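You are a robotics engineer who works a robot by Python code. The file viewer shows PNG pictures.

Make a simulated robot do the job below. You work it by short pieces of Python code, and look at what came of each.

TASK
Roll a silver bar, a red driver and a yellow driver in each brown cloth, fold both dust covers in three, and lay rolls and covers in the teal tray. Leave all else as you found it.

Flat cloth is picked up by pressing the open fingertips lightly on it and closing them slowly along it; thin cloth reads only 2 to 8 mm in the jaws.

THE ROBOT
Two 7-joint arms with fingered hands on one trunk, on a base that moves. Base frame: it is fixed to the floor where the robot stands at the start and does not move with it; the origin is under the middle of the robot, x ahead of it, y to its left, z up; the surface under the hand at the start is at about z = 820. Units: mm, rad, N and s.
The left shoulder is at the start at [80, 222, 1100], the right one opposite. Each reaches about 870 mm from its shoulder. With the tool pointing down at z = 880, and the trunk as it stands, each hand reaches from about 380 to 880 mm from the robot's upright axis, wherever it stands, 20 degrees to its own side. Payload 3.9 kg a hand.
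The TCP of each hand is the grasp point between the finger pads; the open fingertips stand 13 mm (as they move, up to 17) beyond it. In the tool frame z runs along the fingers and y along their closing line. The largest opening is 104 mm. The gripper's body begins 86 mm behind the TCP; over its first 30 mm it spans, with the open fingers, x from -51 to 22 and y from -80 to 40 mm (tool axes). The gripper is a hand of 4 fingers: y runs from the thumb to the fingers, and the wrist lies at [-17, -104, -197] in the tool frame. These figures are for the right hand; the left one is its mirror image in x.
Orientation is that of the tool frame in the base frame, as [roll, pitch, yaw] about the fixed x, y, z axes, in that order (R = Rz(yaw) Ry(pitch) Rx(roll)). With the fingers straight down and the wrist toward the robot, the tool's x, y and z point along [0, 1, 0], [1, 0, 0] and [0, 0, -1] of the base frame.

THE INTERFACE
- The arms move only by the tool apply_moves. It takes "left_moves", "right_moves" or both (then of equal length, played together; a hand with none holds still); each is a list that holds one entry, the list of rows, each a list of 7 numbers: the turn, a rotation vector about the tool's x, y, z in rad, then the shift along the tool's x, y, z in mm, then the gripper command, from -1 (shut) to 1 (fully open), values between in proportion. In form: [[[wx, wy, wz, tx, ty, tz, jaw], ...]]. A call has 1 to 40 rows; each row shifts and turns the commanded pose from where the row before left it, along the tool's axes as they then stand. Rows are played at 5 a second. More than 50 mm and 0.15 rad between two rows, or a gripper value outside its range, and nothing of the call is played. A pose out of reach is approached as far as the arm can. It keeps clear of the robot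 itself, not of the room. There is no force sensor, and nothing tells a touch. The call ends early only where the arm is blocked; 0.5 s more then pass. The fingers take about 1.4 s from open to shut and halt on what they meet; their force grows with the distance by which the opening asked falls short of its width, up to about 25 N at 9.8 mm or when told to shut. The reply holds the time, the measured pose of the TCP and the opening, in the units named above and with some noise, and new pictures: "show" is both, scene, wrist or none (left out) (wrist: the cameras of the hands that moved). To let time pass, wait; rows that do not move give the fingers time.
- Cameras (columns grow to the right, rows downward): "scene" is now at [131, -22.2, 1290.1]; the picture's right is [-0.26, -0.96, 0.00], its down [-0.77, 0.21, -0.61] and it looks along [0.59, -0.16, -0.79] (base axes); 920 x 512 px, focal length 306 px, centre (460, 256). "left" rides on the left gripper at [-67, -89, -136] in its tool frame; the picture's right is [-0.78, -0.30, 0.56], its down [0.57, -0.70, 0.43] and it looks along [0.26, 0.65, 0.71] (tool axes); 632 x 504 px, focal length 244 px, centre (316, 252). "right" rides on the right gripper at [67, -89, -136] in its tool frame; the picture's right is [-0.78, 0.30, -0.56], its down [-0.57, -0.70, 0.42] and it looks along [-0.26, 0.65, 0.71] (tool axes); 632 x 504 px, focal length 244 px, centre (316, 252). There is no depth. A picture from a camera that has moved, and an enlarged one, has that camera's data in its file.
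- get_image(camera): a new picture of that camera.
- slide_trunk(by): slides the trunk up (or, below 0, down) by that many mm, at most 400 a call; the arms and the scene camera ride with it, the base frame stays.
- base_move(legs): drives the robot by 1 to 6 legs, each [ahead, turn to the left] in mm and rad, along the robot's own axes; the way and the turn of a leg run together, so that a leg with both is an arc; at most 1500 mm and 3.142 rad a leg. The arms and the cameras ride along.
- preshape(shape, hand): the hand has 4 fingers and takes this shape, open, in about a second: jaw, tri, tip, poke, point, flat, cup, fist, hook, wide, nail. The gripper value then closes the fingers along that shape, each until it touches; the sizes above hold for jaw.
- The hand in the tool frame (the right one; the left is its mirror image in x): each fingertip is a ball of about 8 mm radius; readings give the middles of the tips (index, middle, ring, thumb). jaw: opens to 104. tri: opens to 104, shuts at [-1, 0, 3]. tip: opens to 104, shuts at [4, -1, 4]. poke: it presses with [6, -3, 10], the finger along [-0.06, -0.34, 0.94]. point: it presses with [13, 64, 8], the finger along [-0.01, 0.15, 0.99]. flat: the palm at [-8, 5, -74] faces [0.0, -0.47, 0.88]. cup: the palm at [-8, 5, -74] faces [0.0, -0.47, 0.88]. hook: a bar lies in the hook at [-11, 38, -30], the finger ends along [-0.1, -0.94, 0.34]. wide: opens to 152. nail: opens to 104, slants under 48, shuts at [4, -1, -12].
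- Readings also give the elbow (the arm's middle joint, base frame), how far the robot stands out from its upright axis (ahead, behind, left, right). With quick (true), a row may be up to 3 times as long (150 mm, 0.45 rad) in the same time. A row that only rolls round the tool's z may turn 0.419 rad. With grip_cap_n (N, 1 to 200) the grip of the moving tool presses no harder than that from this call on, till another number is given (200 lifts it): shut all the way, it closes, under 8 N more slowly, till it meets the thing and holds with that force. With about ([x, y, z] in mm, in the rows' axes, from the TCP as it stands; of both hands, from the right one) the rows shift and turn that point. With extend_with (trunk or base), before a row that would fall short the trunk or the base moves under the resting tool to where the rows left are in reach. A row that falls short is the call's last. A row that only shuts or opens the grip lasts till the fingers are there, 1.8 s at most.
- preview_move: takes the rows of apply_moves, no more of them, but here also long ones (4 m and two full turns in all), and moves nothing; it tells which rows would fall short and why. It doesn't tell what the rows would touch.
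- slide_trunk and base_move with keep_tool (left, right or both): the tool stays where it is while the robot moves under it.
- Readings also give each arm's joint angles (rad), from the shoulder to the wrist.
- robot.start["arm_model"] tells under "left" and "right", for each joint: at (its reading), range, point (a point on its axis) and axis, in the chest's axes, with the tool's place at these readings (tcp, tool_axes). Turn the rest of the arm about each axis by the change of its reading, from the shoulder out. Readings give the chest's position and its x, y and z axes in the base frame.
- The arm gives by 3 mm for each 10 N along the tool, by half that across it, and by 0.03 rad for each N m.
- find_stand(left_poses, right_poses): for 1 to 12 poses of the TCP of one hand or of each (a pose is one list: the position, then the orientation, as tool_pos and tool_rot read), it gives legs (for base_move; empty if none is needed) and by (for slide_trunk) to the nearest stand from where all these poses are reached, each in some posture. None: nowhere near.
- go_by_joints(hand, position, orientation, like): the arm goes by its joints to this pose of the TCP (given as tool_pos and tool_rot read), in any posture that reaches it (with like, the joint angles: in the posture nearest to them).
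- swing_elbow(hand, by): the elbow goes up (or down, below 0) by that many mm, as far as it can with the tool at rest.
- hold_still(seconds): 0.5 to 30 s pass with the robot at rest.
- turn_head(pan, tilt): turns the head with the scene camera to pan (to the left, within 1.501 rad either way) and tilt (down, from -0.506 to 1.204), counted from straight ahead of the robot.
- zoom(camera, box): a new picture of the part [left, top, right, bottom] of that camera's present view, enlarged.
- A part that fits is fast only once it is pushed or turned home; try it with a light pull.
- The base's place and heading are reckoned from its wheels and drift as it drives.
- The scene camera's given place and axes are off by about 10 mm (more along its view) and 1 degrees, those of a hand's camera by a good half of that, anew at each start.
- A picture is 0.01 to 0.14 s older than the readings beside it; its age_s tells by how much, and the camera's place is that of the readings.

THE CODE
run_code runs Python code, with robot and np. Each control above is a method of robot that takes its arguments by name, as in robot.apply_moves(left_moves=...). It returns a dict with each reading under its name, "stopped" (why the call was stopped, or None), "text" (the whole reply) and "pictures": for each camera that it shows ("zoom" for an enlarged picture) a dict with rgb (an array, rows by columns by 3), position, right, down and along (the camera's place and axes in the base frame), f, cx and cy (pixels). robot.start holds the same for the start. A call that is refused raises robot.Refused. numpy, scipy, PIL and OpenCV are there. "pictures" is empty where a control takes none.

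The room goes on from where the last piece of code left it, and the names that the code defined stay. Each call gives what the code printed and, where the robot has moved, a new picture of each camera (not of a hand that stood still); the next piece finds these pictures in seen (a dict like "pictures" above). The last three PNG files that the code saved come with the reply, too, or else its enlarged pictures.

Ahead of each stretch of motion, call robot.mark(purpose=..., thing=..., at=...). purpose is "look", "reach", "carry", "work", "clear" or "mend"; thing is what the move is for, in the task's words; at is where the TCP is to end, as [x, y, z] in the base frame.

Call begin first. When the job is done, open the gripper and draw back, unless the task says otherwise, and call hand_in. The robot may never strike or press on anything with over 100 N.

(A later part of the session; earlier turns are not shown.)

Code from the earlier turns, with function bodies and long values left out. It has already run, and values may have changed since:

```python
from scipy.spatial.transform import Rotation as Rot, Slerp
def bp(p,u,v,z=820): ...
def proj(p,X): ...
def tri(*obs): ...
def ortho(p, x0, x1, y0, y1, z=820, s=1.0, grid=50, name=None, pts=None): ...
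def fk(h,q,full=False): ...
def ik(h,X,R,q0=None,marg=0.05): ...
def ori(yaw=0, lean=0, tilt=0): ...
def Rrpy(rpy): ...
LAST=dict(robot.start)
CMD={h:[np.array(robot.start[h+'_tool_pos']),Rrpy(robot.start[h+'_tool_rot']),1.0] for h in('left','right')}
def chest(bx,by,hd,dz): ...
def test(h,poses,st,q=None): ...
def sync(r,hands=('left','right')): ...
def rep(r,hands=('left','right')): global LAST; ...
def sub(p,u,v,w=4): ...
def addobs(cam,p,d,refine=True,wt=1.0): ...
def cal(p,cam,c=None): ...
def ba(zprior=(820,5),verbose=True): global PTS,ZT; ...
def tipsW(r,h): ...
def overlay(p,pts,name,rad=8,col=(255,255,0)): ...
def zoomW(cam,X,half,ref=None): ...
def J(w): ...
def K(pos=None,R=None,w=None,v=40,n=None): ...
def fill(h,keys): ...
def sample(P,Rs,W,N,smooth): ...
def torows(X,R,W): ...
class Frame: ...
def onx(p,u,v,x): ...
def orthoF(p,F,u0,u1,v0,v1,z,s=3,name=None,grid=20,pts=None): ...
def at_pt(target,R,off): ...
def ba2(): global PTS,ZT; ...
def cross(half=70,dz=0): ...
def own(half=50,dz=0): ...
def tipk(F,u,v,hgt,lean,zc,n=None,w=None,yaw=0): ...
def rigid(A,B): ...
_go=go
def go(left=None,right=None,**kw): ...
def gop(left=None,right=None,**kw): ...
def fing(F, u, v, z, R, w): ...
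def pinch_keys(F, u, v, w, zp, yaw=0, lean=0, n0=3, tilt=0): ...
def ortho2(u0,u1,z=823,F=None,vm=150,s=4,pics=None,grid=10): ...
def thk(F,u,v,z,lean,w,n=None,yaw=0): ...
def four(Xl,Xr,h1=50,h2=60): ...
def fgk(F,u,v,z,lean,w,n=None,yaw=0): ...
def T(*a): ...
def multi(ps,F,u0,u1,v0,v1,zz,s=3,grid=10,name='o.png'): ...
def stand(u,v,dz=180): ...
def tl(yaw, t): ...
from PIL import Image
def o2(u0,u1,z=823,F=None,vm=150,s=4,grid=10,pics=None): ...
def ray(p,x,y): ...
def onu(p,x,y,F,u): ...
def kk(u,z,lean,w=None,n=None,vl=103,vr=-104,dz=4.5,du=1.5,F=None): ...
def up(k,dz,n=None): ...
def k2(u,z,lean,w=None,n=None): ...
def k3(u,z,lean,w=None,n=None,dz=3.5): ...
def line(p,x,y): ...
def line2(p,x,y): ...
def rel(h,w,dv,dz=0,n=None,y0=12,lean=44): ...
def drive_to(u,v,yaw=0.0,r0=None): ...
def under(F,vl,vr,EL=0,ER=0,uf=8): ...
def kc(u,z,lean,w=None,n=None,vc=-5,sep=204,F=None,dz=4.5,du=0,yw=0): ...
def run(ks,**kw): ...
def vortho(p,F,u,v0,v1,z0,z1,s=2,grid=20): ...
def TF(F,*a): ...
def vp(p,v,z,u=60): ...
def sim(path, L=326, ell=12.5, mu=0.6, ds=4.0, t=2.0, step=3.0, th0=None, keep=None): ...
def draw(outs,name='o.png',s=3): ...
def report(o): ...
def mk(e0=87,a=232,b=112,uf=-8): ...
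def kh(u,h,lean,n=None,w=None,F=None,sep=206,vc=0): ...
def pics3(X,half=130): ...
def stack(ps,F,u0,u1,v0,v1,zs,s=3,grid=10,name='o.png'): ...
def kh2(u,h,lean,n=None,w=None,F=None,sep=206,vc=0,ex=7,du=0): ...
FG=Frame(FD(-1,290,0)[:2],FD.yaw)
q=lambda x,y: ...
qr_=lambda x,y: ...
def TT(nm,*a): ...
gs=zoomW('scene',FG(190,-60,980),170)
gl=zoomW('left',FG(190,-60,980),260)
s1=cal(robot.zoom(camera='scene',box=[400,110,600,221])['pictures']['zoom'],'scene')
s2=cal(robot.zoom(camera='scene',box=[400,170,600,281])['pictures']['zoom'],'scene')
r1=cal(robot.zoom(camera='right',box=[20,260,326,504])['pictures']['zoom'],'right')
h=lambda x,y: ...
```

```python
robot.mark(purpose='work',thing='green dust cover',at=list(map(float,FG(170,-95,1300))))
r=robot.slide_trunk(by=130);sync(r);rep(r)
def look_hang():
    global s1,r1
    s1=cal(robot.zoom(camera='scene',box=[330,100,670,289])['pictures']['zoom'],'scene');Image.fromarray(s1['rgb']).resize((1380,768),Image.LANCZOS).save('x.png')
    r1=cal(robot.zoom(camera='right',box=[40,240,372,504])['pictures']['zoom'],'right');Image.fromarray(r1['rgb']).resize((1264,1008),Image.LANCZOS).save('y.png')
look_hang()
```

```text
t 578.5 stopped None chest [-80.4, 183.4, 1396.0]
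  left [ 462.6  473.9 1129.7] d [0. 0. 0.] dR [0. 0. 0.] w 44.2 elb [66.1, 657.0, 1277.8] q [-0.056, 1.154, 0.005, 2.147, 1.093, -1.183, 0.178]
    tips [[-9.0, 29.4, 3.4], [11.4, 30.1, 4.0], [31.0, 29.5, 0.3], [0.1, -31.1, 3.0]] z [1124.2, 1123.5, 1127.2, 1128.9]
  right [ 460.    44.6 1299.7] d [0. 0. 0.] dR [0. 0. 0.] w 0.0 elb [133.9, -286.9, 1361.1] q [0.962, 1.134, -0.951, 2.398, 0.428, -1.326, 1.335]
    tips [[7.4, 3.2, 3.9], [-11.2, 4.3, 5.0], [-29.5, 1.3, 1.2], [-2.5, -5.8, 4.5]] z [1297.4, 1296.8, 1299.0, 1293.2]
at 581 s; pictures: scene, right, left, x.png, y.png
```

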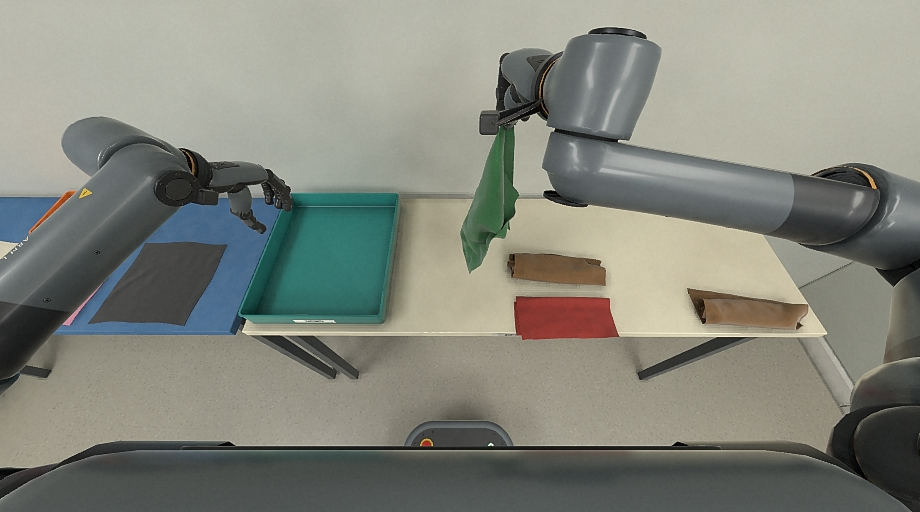

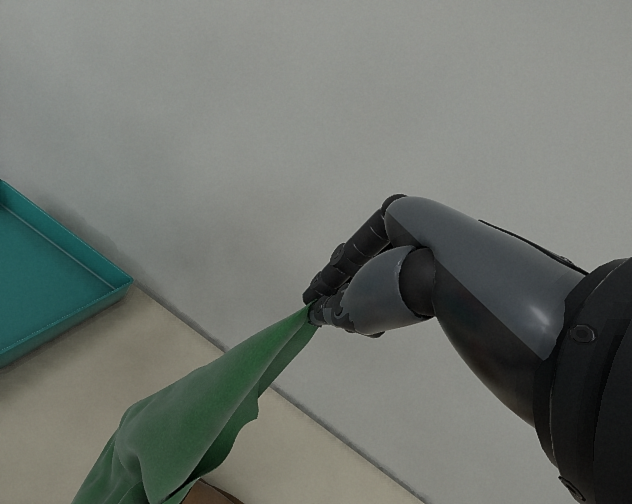

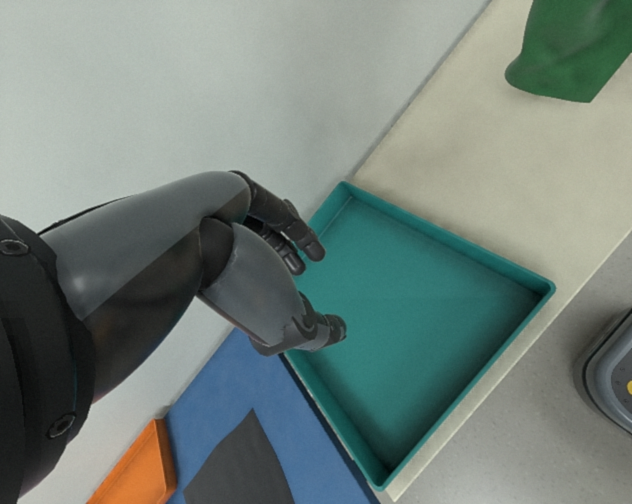

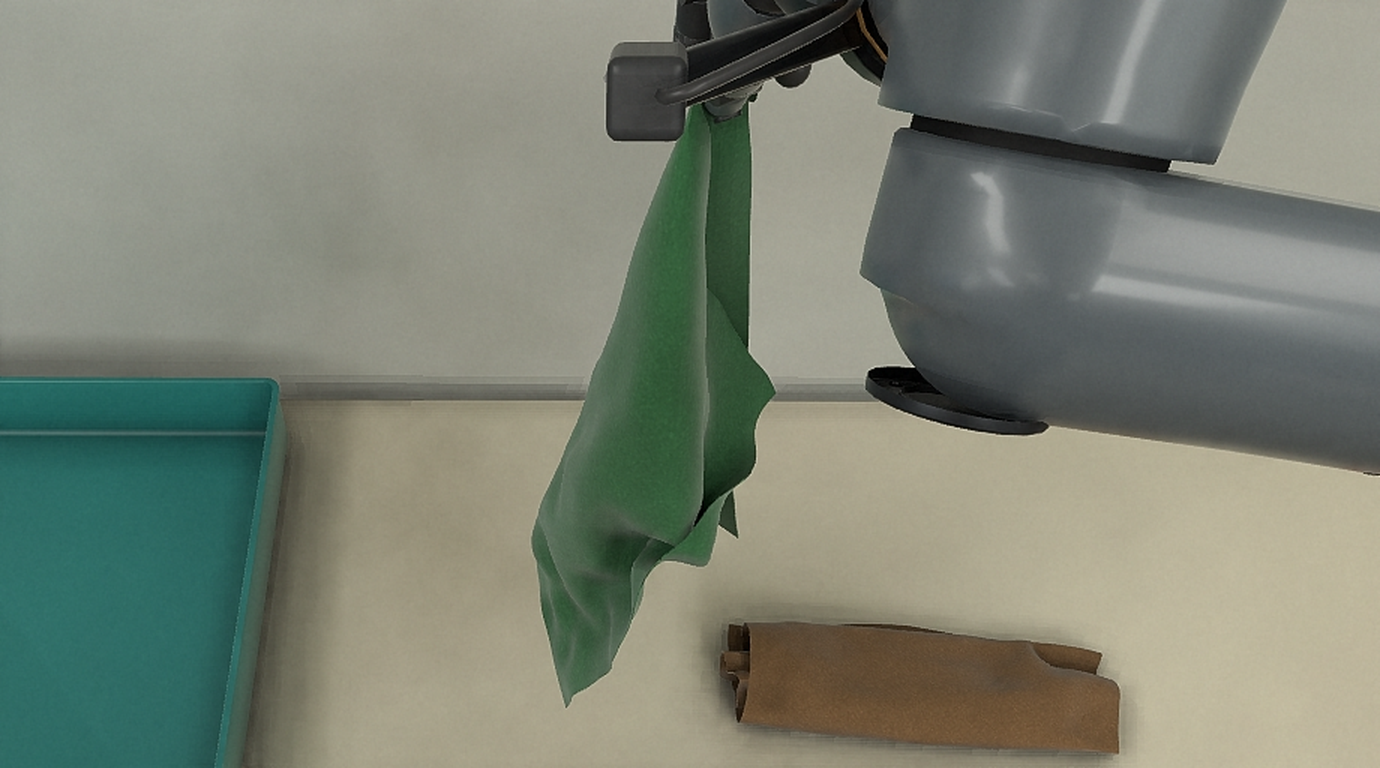

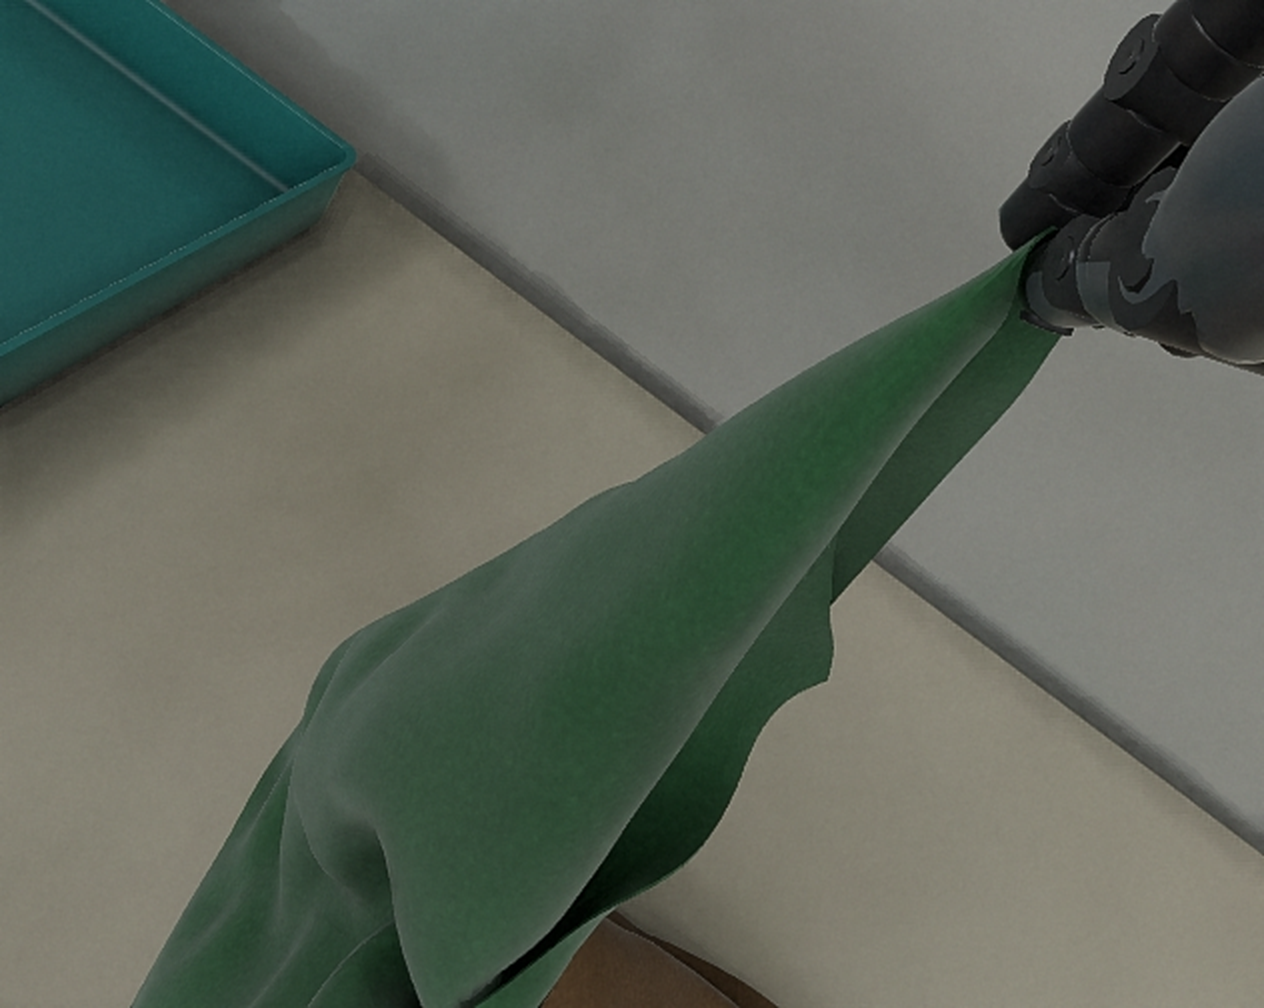

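```python
b=LAST['robot x, y, heading'];st=(b[0],b[1],b[2],296)
ql=np.array(LAST['left_joint angles']);qr=np.array(LAST['right_joint angles'])
def hs(az,pitch=0,roll=0,F=None):
    # left handshake pose: tool z at azimuth az, pitched up; fingers on the left, ring finger down
    F=F or FG;a=np.radians(az+F.yaw);p=np.radians(pitch)
    z=np.array([np.cos(a)*np.cos(p),np.sin(a)*np.cos(p),np.sin(p)]);y=np.array([-np.sin(a),np.cos(a),0]);x=np.cross(y,z)
    return np.c_[x,y,z]@Rot.from_euler('z',roll,degrees=True).as_matrix()
print(hs(0).round(2))
for v in(-40,20,70):
    print('v',v)
    test('right',[(str(y),FG(150,v,1250),FG.R(y,-10)) for y in(-30,-60,-80,-95,-110,-125)],st,qr)
    test('left',[(str(az),FG(95,v-22,1060),hs(az,0)) for az in(-60,-30,0,15,30,45)],st,ql)
```

```text
[[ 0.    0.12  0.99]
 [ 0.    0.99 -0.12]
 [-1.    0.    0.  ]]
v -40
right -30 err 0.0 0.000 [ 1.45  0.72 -1.33  2.11  0.85 -1.96  2.08] elbow [ 244. -170. 1412.]
right -60 err 0.0 0.000 [ 1.85  0.57 -1.6   1.86  1.43 -1.96  2.61] elbow [ 253.  -98. 1506.]
right -80 err 0.0 0.000 [ 1.98  0.44 -1.72  1.62  1.76 -1.96  2.81] elbow [ 250.  -51. 1530.]
right -95 err 0.0 0.000 [ 2.05  0.34 -1.82  1.43  1.99 -1.96  2.92] elbow [ 247.  -18. 1538.]
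right -110 err 0.0 0.000 [ 2.16  0.19 -2.05  1.2   2.34 -1.91  2.95] elbow [ 234.   31. 1548.]
right -125 err 0.0 0.000 [ 2.21  0.01 -2.34  0.94  2.72 -1.95  2.95] elbow [ 224.   75. 1533.]
left -60 err 0.0 0.000 [-0.5  -0.11 -0.51  1.98  1.17 -0.13  0.12] elbow [ -99.  359. 1128.]
left -30 err 0.0 0.000 [-0.56 -0.27 -0.73  1.81  1.    0.56  0.08] elbow [-111.  308. 1146.]
left 0 err 0.0 0.000 [-0.19 -0.35 -0.84  1.44  1.21  1.42 -0.01] elbow [ -23.  282. 1130.]
left 15 err 0.0 0.000 [ 0.22 -0.35 -0.91  1.16  1.53  1.93  0.01] elbow [  70.  266. 1139.]
left 30 err 20.8 0.182 [ 0.2  -0.35 -0.86  1.21  1.52  1.96 -0.02] elbow [  67.  268. 1137.]
left 45 err 42.3 0.380 [ 0.16 -0.35 -0.81  1.26  1.49  1.96 -0.03] elbow [  60.  270. 1135.]
v 20
right -30 err 0.0 0.000 [ 1.55  0.53 -1.37  1.95  0.91 -1.96  2.14] elbow [ 264. -114. 1424.]
right -60 err 0.0 0.000 [ 1.89  0.38 -1.6   1.66  1.48 -1.96  2.6 ] elbow [ 260.  -39. 1504.]
right -80 err 0.0 0.000 [ 2.03  0.23 -1.73  1.39  1.82 -1.96  2.78] elbow [ 249.   12. 1523.]
right -95 err 0.0 0.000 [ 2.11  0.1  -1.88  1.15  2.11 -1.96  2.85] elbow [ 236.   53. 1527.]
right -110 err 0.0 0.000 [ 2.22 -0.16 -2.31  0.81  2.63 -1.96  2.78] elbow [ 211.  116. 1511.]
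right -125 err 7.7 0.070 [ 2.22 -0.14 -2.37  0.78  2.81 -1.96  2.95] elbow [ 213.  110. 1513.]
left -60 err 0.0 0.000 [-0.49  0.04 -0.42  2.05  1.28 -0.15  0.17] elbow [ -98.  406. 1124.]
left -30 err 0.0 0.000 [-0.59 -0.17 -0.64  1.95  1.1   0.46  0.07] elbow [-123.  338. 1142.]
left 0 err 0.0 0.000 [-0.4  -0.35 -0.74  1.63  1.07  1.19  0.02] elbow [ -70.  287. 1138.]
left 15 err 0.0 0.000 [-0.1  -0.35 -0.76  1.41  1.25  1.64 -0.02] elbow [  -0.  281. 1128.]
left 30 err 6.2 0.056 [ 0.14 -0.35 -0.75  1.24  1.42  1.96 -0.01] elbow [  57.  272. 1134.]
left 45 err 27.7 0.256 [ 0.12 -0.35 -0.7   1.29  1.4   1.96 -0.03] elbow [  52.  274. 1132.]
v 70
right -30 err 0.0 0.000 [ 1.6   0.37 -1.38  1.79  0.93 -1.96  2.15] elbow [ 272.  -64. 1425.]
right -60 err 0.0 0.000 [ 1.93  0.2  -1.6   1.45  1.51 -1.96  2.57] elbow [ 257.   13. 1497.]
right -80 err 0.0 0.000 [ 2.07  0.03 -1.77  1.12  1.89 -1.96  2.7 ] elbow [ 236.   70. 1510.]
right -95 err 0.0 0.000 [ 2.19 -0.22 -2.15  0.74  2.37 -1.96  2.65] elbow [ 205.  132. 1495.]
right -110 err 9.2 0.072 [ 2.24 -0.32 -2.47  0.62  2.81 -1.96  2.73] elbow [ 193.  150. 1486.]
right -125 err 16.1 0.150 [ 2.21 -0.22 -2.35  0.66  2.81 -1.96  2.95] elbow [ 206.  129. 1498.]
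left -60 err 0.0 0.000 [-0.49  0.15 -0.31  2.09  1.49 -0.19  0.11] elbow [ -97.  441. 1127.]
left -30 err 0.0 0.000 [-0.59 -0.06 -0.55  2.05  1.26  0.41  0.03] elbow [-126.  373. 1138.]
left 0 err 0.0 0.000 [-0.5  -0.34 -0.66  1.76  1.04  1.03  0.04] elbow [ -93.  293. 1144.]
left 15 err 0.0 0.000 [-0.27 -0.35 -0.67  1.57  1.15  1.45 -0.01] elbow [ -38.  286. 1130.]
left 30 err 0.0 0.000 [ 0.03 -0.35 -0.65  1.34  1.31  1.87 -0.01] elbow [  34.  278. 1129.]
left 45 err 16.4 0.154 [ 0.1  -0.35 -0.6   1.32  1.35  1.96 -0.02] elbow [  50.  277. 1131.]
at 581 s; pictures: none, as the robot has not moved
```

```python
R_=[K(FG(160,-70,1265),FG.R(-45,-24),n=9),K(FG(150,-30,1240),FG.R(-100,-26),n=9)]
L=[K(FG(70,260,1100),hs(-55,-50),44,n=9),K(FG(30,120,1050),hs(-50,0),44,n=9)]
robot.mark(purpose='reach',thing='green dust cover second corner',at=list(map(float,FG(90,-50,1045))))
r=go(left=L,right=R_,preview=True)
```

```text
18 rows: right hand would fall short: row 17, 18 (row 17: the arm would meet the robot's body; short by 3.0 mm and 0.052 rad; no clear posture reaches the last pose from here; it does with the base 200.0 mm ahead and 0.0 to the left; it does with the tool turned by [0.244, -0.07, 0.0] rad about the base axes; with extend_with the robot looks for a place from which the rows are in reach)
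left fingertips at the last pose, as now bent (base frame): [[373.0, 289.0, 1060.0], [373.0, 289.0, 1040.0], [371.0, 292.0, 1019.0], [321.0, 257.0, 1050.0]]
right fingertips at the last pose, as now bent (base frame): [[454.0, 107.0, 1238.0], [436.0, 111.0, 1237.0], [420.0, 120.0, 1240.0], [447.0, 117.0, 1234.0]]
at 582 s; pictures: scene
```

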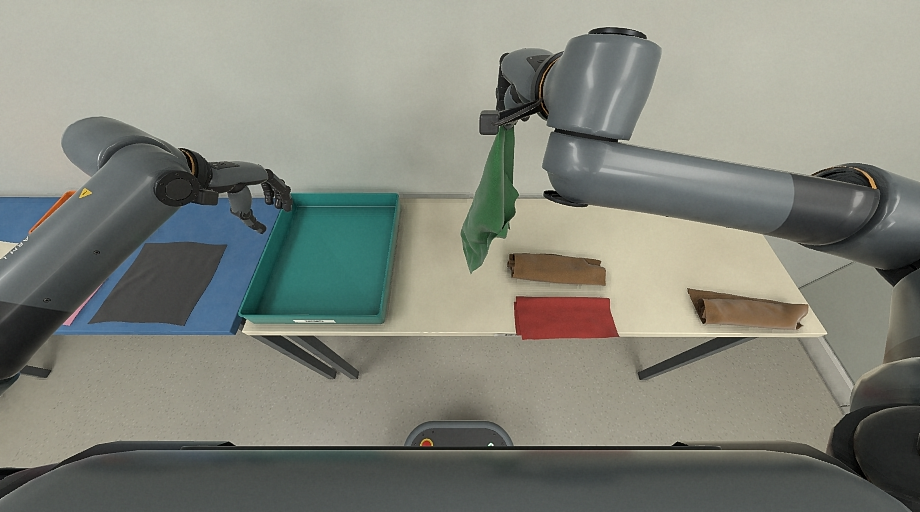

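```python
import io,contextlib
def pv(left=None,right=None):
    b=io.StringIO()
    with contextlib.redirect_stdout(b): r=_go(left=left,right=right,preview=True)
    return r['text'].split('\n')[0][:150]
for (u,v,z,y,ln,ti) in((150,-30,1240,-100,-10,0),(150,-60,1240,-100,-10,0),(150,-30,1240,-100,5,0),(170,-50,1240,-100,-15,0),(150,-50,1240,-95,-20,0),(150,-50,1240,-110,0,0),(150,-50,1240,-110,-10,15),(150,-50,1240,-110,-10,-15),(150,-50,1240,-120,10,0)):
    print(u,v,z,y,ln,ti,pv(right=[K(FG(160,-70,1265),FG.R(-45,-22),n=9),K(FG(u,v,z),FG.R(y,ln,ti),n=10)]))
```

```text
150 -30 1240 -100 -10 0 every row is in reach
150 -60 1240 -100 -10 0 every row is in reach
150 -30 1240 -100 5 0 every row is in reach
170 -50 1240 -100 -15 0 every row is in reach
150 -50 1240 -95 -20 0 every row is in reach
150 -50 1240 -110 0 0 every row is in reach
150 -50 1240 -110 -10 15 every row is in reach
150 -50 1240 -110 -10 -15 right hand would fall short: row 18, 19 (row 18: the arm would meet the robot's body; short by 3.0 mm and 0.105 rad; another posture of the arm reache
150 -50 1240 -120 10 0 every row is in reach
at 582 s; pictures: scene
```

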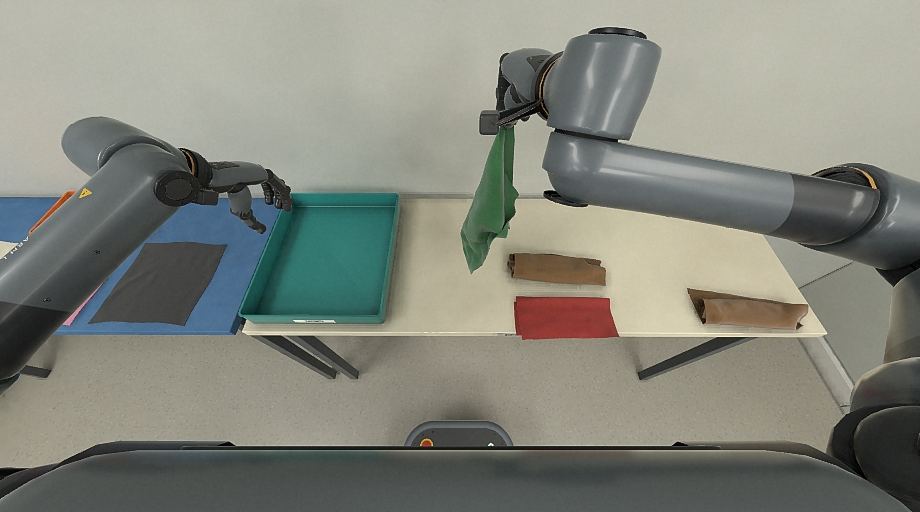

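```python
R_=[K(FG(160,-70,1265),FG.R(-48,-20),n=10),K(FG(150,-40,1240),FG.R(-108,-5),n=11)]
L=[K(FG(70,260,1100),hs(-55,-50),44,n=10),K(FG(30,120,1050),hs(-50,0),44,n=11)]
r=gop(left=L,right=R_)
s1=zoomW('scene',FG(120,-50,1050),150);Image.fromarray(s1['rgb']).save('x.png')
l1=zoomW('left',FG(120,-50,1050),150);r1=zoomW('right',FG(120,-50,1060),150);Image.fromarray(np.hstack([l1['rgb'],r1['rgb']])).save('y.png')
```

```text
t 587.2 stopped None chest [-80.5, 183.5, 1396.5]
  left [ 346.2  275.9 1049.3] d [-0.93 -0.01 -0.7 ] dR [ 0.4 -0.2  0.1] w 44.2 elb [-150.0, 493.8, 1174.1] q [-0.689, 0.374, -0.464, 2.117, 0.663, 0.281, 0.958]
    tips [[-9.0, 29.4, 3.4], [11.4, 30.1, 4.0], [31.0, 29.5, 0.3], [0.1, -31.1, 3.0]] z [1058.5, 1038.1, 1018.5, 1049.0]
  right [ 447.1  103.1 1240.3] d [0.27 0.57 0.3 ] dR [-0.1 -0.5  0.2] w 0.0 elb [239.0, -2.1, 1552.9] q [2.117, 0.298, -1.948, 1.326, 2.231, -1.84, 3.016]
    tips [[6.7, 5.5, 5.8], [-10.8, 3.9, 5.8], [-29.5, 1.3, 1.2], [0.1, -5.2, 4.0]] z [1235.0, 1234.8, 1239.0, 1235.9]
at 591 s; pictures: scene, right, left, x.png, y.png
```

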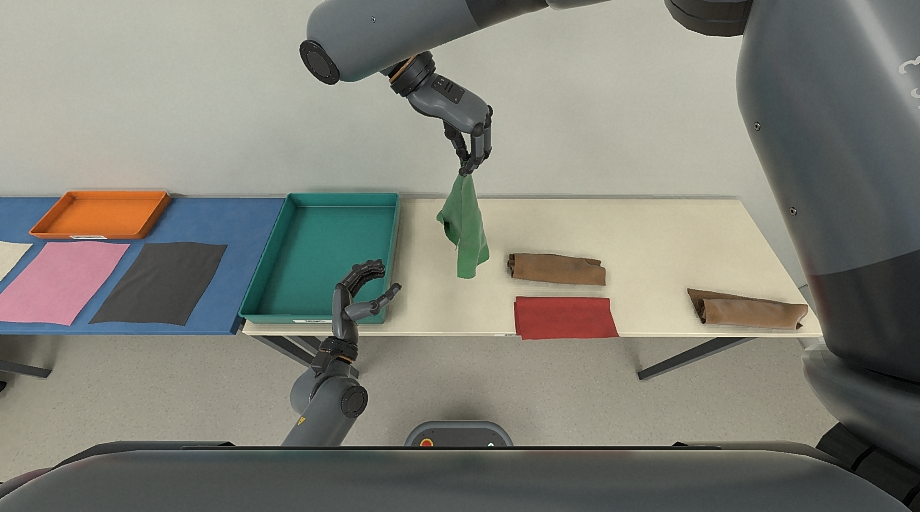

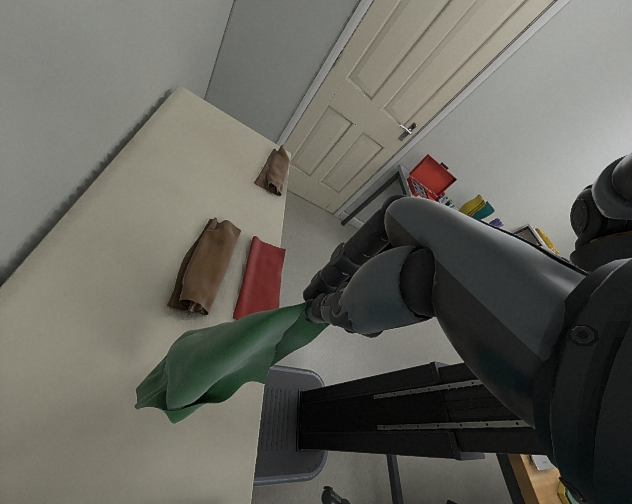

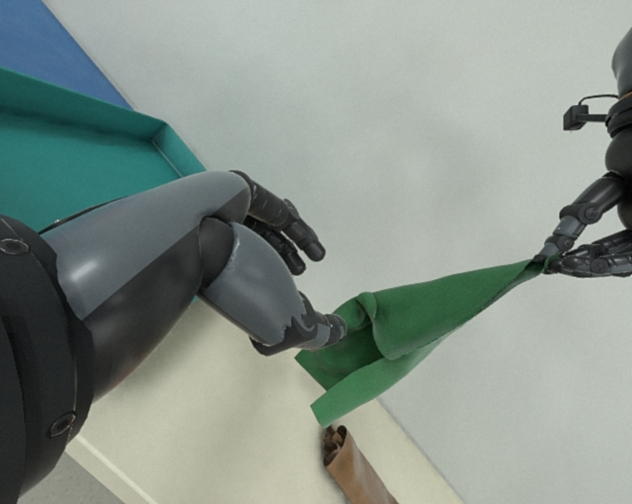

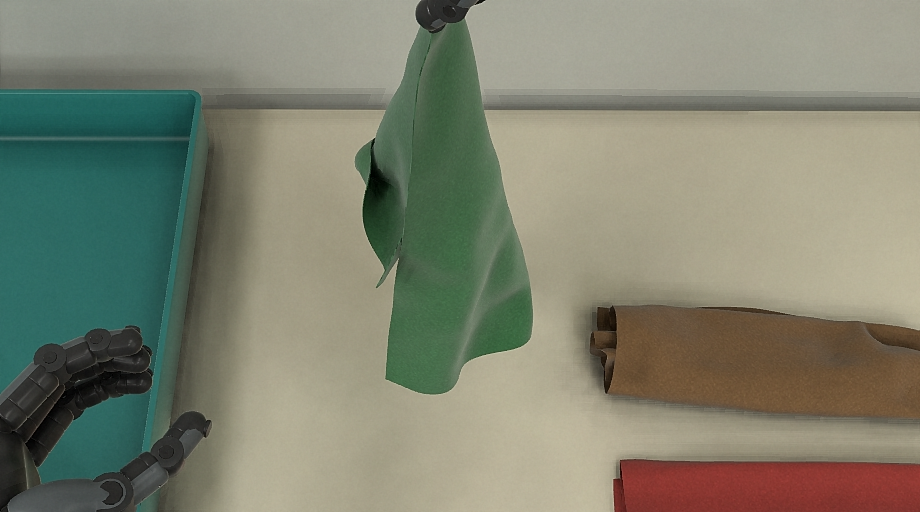

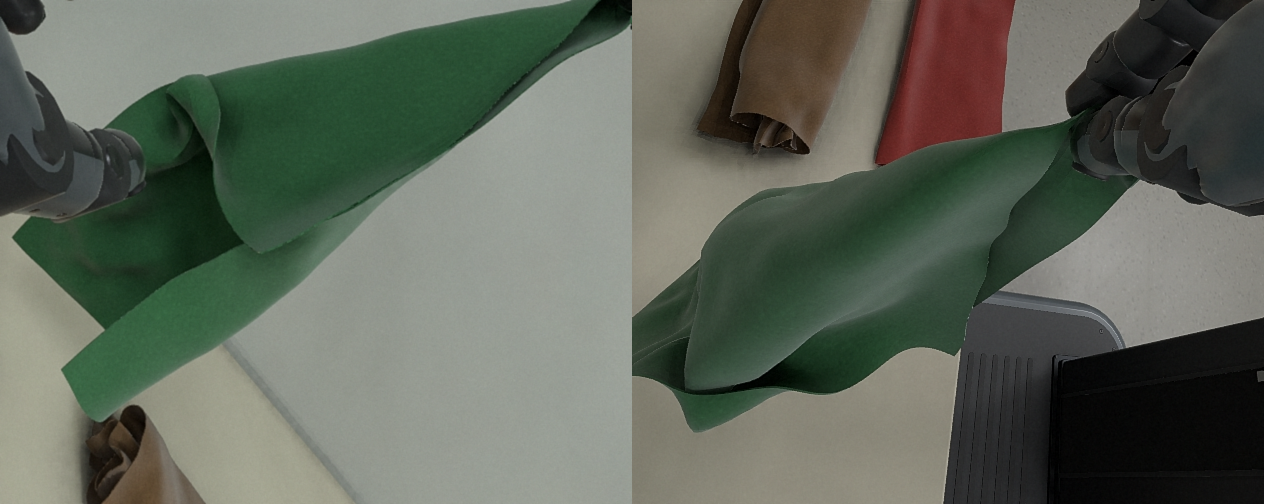

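```python
C4=TT('C4',(s1,377,288),(l1,262,253),(r1,323,355))
C2=TT('C2',(s1,386,379),(l1,62,371))
C3=TT('C3',(l1,13,237),(r1,0,0)) if 0 else None
s2=zoomW('scene',FG(*C4),45);l2=zoomW('left',FG(*C4),55);r2=zoomW('right',FG(*C4),55)
Image.fromarray(s2['rgb']).save('x.png');Image.fromarray(np.hstack([l2['rgb'],r2['rgb']])).save('y.png')
```

```text
C4 [  99.8   -9.2 1039.9] [9.8, 9.1, 2.7]
C2 [ 93.3  -8.7 933.1] [11.0, 11.0]
at 597 s; pictures: x.png, y.png
```

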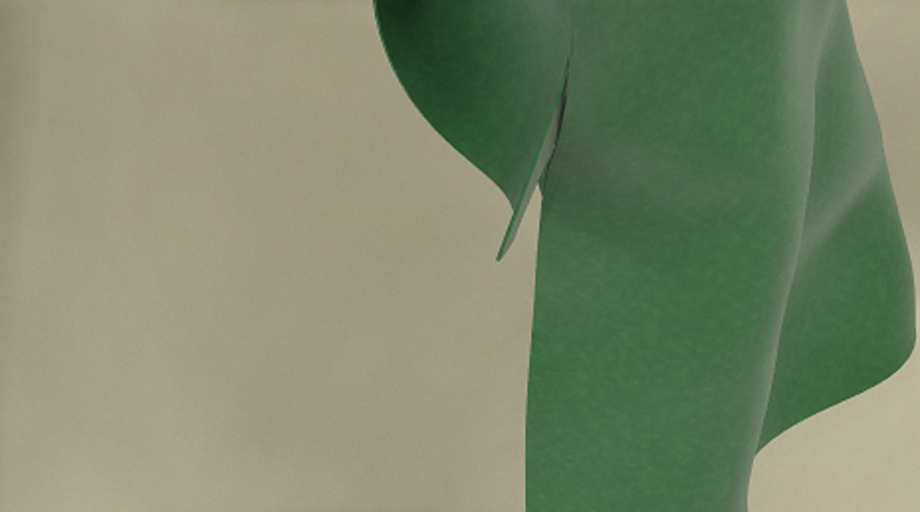

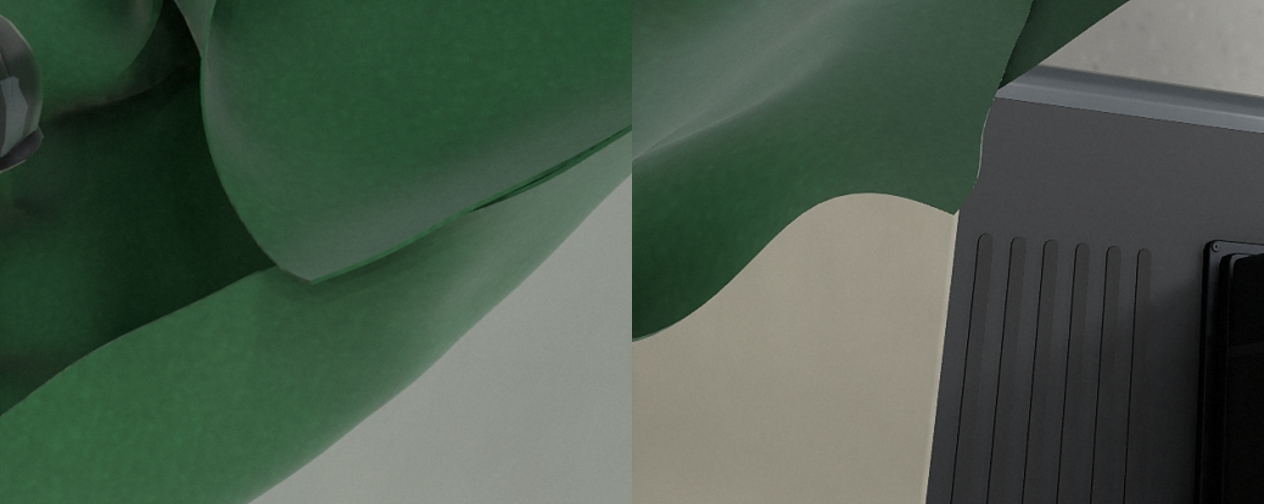

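```python
TT('C4 old',(s2,498,260),(l2,314,282),(r2,322,214))
X=FG(95,-8,1040)
s2=zoomW('scene',X,45);l2=zoomW('left',X,55);r2=zoomW('right',X,55)
Image.fromarray(s2['rgb']).save('x.png');Image.fromarray(np.hstack([l2['rgb'],r2['rgb']])).save('y.png')
```

```text
C4 old [ 100.3  -15.  1037. ] [1.2, 1.6, 1.6]
at 597 s; pictures: x.png, y.png
```

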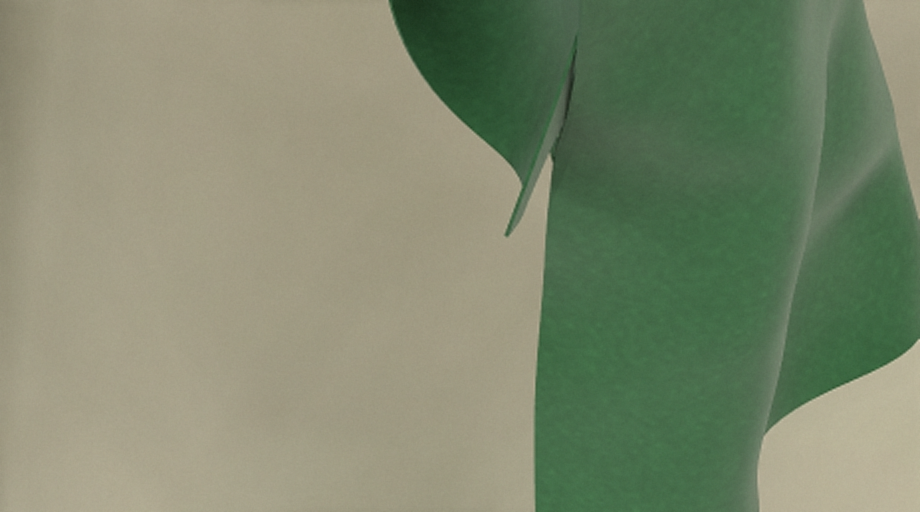

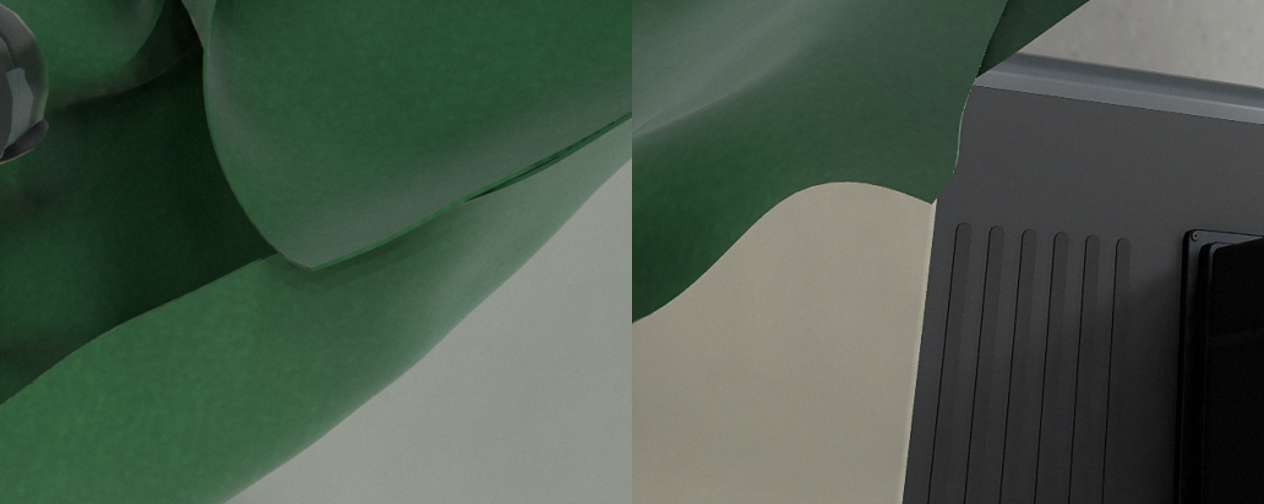

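```python
def curve(pa,A,pb,B,F=None):
    F=F or FG;B=np.array(B,float);t=np.linspace(0,len(B)-1,120);Bi=np.c_[np.interp(t,range(len(B)),B[:,0]),np.interp(t,range(len(B)),B[:,1])]
    out=[]
    for a in A:
        rs=[tri((pa,*a),(pb,*b)) for b in Bi];i=int(np.argmin([sum(e) for X,e in rs]));out.append(np.r_[F.inv(rs[i][0]),sum(rs[i][1])].round(1))
    return np.array(out)
print('short',curve(l2,[(313,269),(390,240),(468,200),(560,157)],s2,[(505,240),(548,130),(570,70),(577,30),(582,0)]))
print('bottom',curve(l2,[(275,248),(240,205),(212,140),(205,60)],r2,[(300,204),(260,189),(220,182),(180,188),(150,205),(100,248),(50,296),(0,323)]))
print('other',curve(l2,[(275,255),(200,293),(110,330),(50,368),(0,405)],s2,[(565,110),(553,160),(545,300),(535,420),(535,511)]))
```

```text
short [[ 101.6  -14.4 1035.5    0.8]
 [ 101.9  -17.4 1049.8    0.2]
 [ 108.7  -22.8 1064.1    0. ]
 [ 112.1  -26.6 1081.6    0. ]]
bottom [[ 116.   -18.1 1027.3    0. ]
 [ 124.4  -12.4 1024.5    0.2]
 [ 133.9   -3.2 1025.5    0.2]
 [ 146.1    5.1 1031.5    1. ]]
other [[ 119.9  -22.2 1025.1    0. ]
 [ 119.9  -21.6 1008.     0. ]
 [ 122.   -20.9  986.8    0.2]
 [ 119.8  -20.2  972.2    0. ]
 [ 116.   -19.3  960.2    0. ]]
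at 597 s; pictures: none, as the robot has not moved
```

```python
def thR(P,R,w,n=None): return K(P-R@np.array([0,-(w/2+9),3]),R,w,n=n)
Rg=hs(0,-10)
L=[thR(FG(45,5,1052),hs(-22,-6),36),thR(FG(78,-32,1048),Rg,30,n=4)]
r=gop(left=L)
X=FG(100,-15,1040)
s2=zoomW('scene',X,55);l2=zoomW('left',X,55)
Image.fromarray(s2['rgb']).save('x.png');Image.fromarray(l2['rgb']).save('y.png')
```

```text
t 600.4 stopped None chest [-80.9, 183.7, 1396.1]
  left [ 374.6  143.5 1048. ] d [-1.71  0.11 -0.52] dR [-0.2 -0.4 -0. ] w 30.6 elb [17.9, 380.9, 1106.1] q [-0.042, 0.035, -1.0, 1.765, 1.679, 1.656, -0.234]
    tips [[-9.1, 21.1, 3.9], [11.3, 23.3, 4.4], [32.0, 24.3, 1.2], [0.0, -23.5, 3.6]] z [1056.3, 1036.1, 1016.2, 1047.4]
at 602 s; pictures: scene, left, x.png, y.png
```

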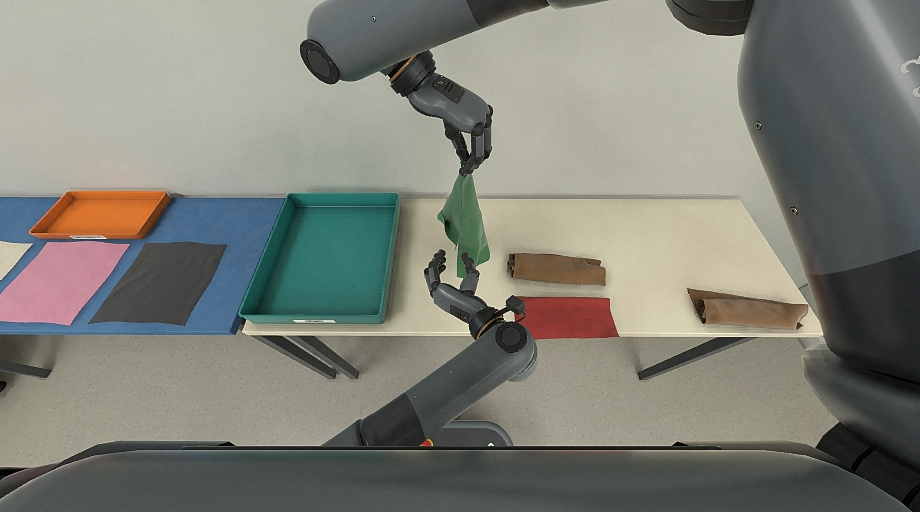

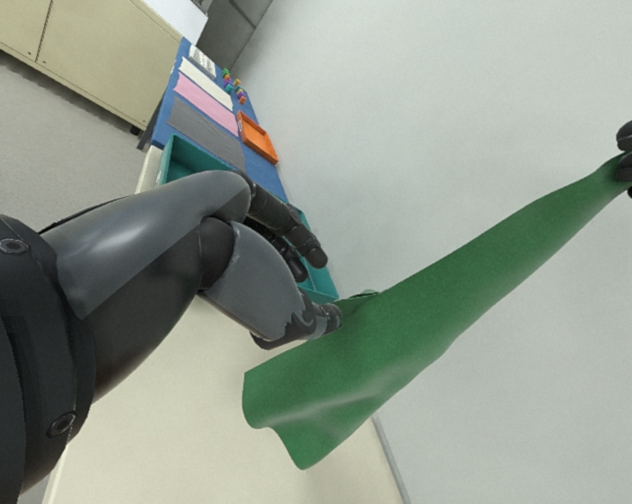

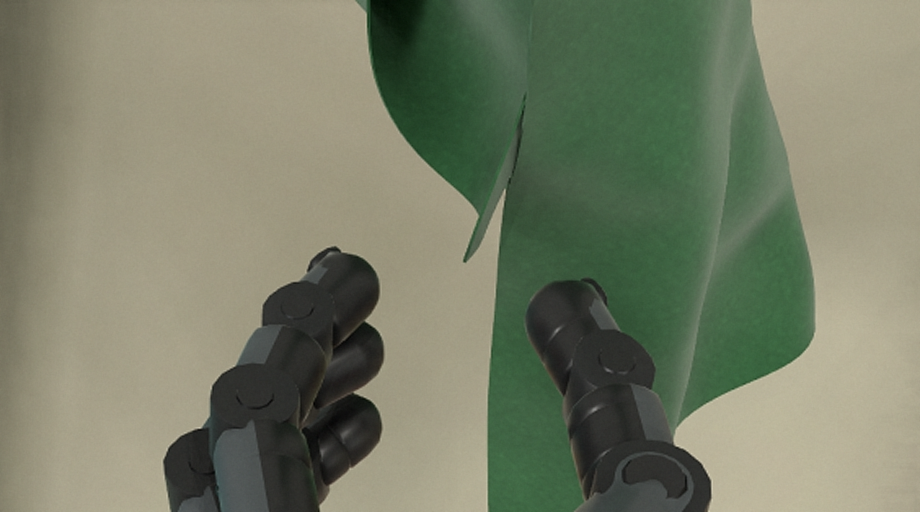

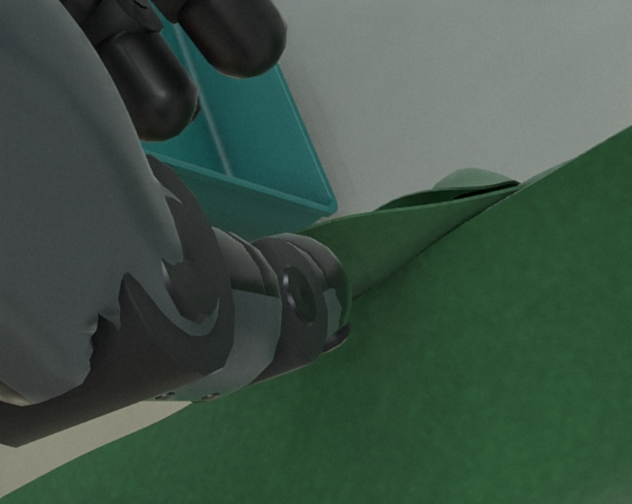

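```python
L=[thR(FG(113,-31,1044),Rg,26,n=4)]
r=gop(left=L)
X=FG(105,-15,1042)
s2=zoomW('scene',X,45);l2=zoomW('left',X,45);r2=zoomW('right',X,45)
Image.fromarray(s2['rgb']).save('x.png');Image.fromarray(np.hstack([l2['rgb'],r2['rgb']])).save('y.png')
```

```text
t 603.3 stopped None chest [-80.3, 183.3, 1396.1]
  left [ 409.2  138.4 1044. ] d [-1.73  0.25 -0.52] dR [-0.3 -0.4 -0.1] w 26.9 elb [36.0, 367.1, 1108.1] q [0.021, -0.007, -0.929, 1.681, 1.714, 1.604, -0.223]
    tips [[-9.5, 20.6, 3.3], [11.3, 20.4, 4.1], [30.8, 20.7, 0.3], [0.5, -21.7, 2.9]] z [1052.7, 1032.1, 1013.5, 1043.1]
at 605 s; pictures: scene, left, x.png, y.png
```

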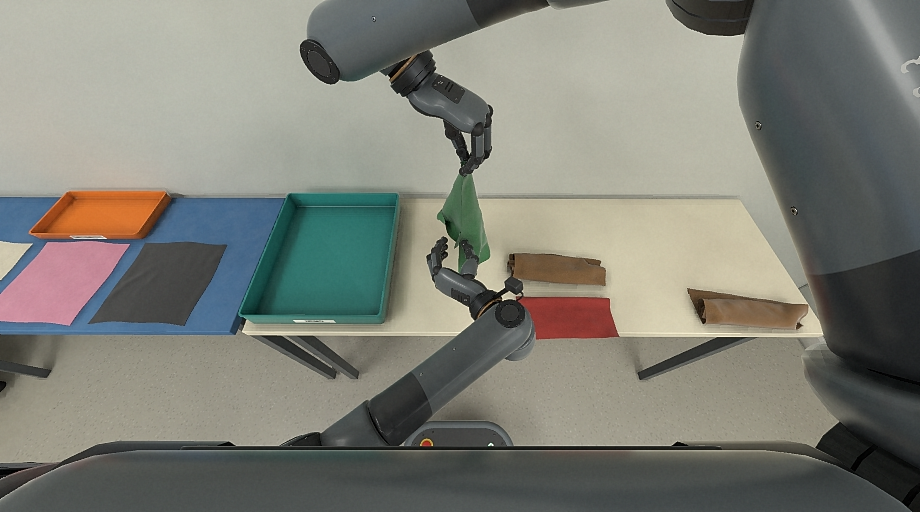

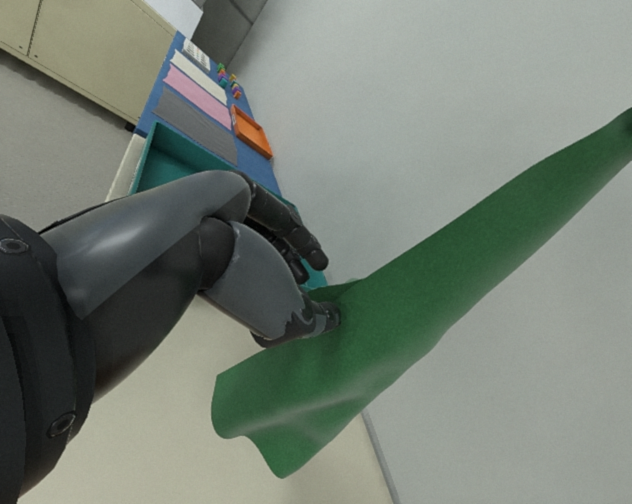

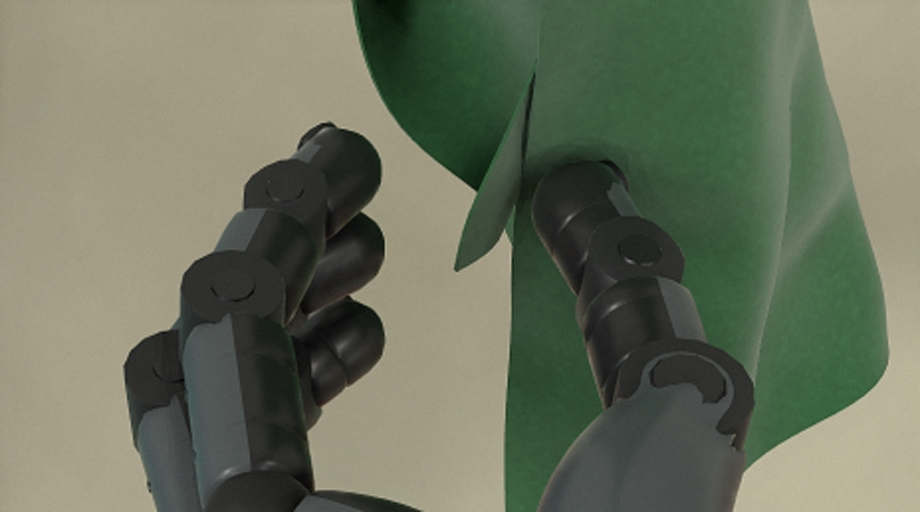

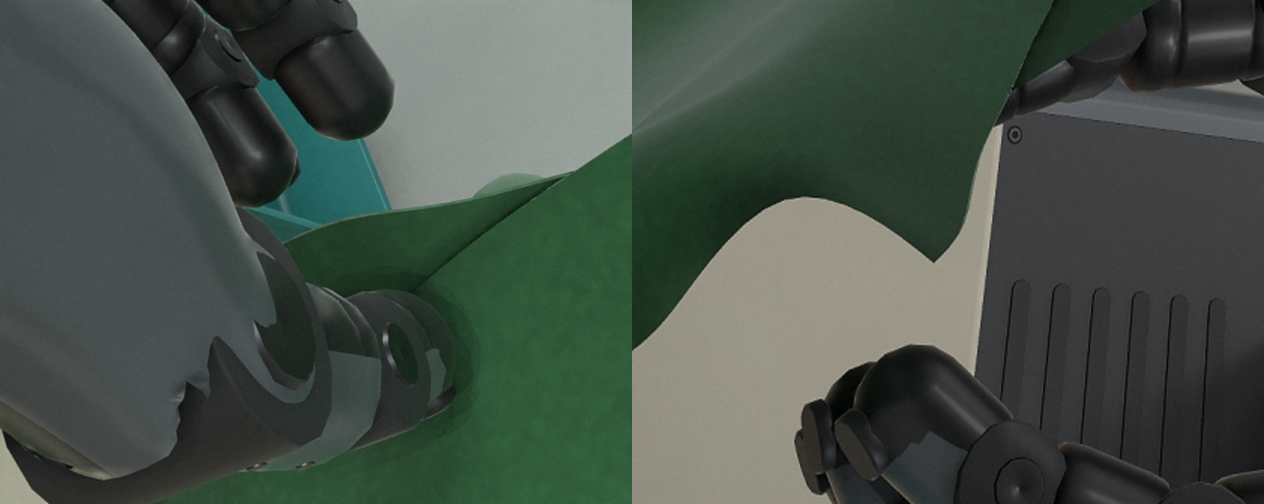

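```python
L=[thR(FG(113,-25,1044),Rg,14,n=2),thR(FG(113,-22,1044),Rg,2,n=3),K(w=0,n=2)]
r=gop(left=L,grip_cap_n=15)
X=FG(108,-15,1042)
s2=zoomW('scene',X,45);l2=zoomW('left',X,45);r2=zoomW('right',X,45)
Image.fromarray(s2['rgb']).save('x.png');Image.fromarray(np.hstack([l2['rgb'],r2['rgb']])).save('y.png')
```

```text
t 608.1 stopped None chest [-80.5, 183.4, 1396.1]
  left [ 409.7  135.2 1043.8] d [-0.86  0.03 -0.72] dR [-0.2 -0.4 -0. ] w 4.1 elb [37.0, 363.9, 1107.9] q [0.026, -0.017, -0.929, 1.667, 1.712, 1.606, -0.222]
    tips [[-6.1, 7.8, 2.9], [10.2, 8.7, 2.8], [29.8, 5.3, 1.3], [1.7, -3.4, 0.0]] z [1049.3, 1033.3, 1014.2, 1042.1]
at 610 s; pictures: scene, left, x.png, y.png
```

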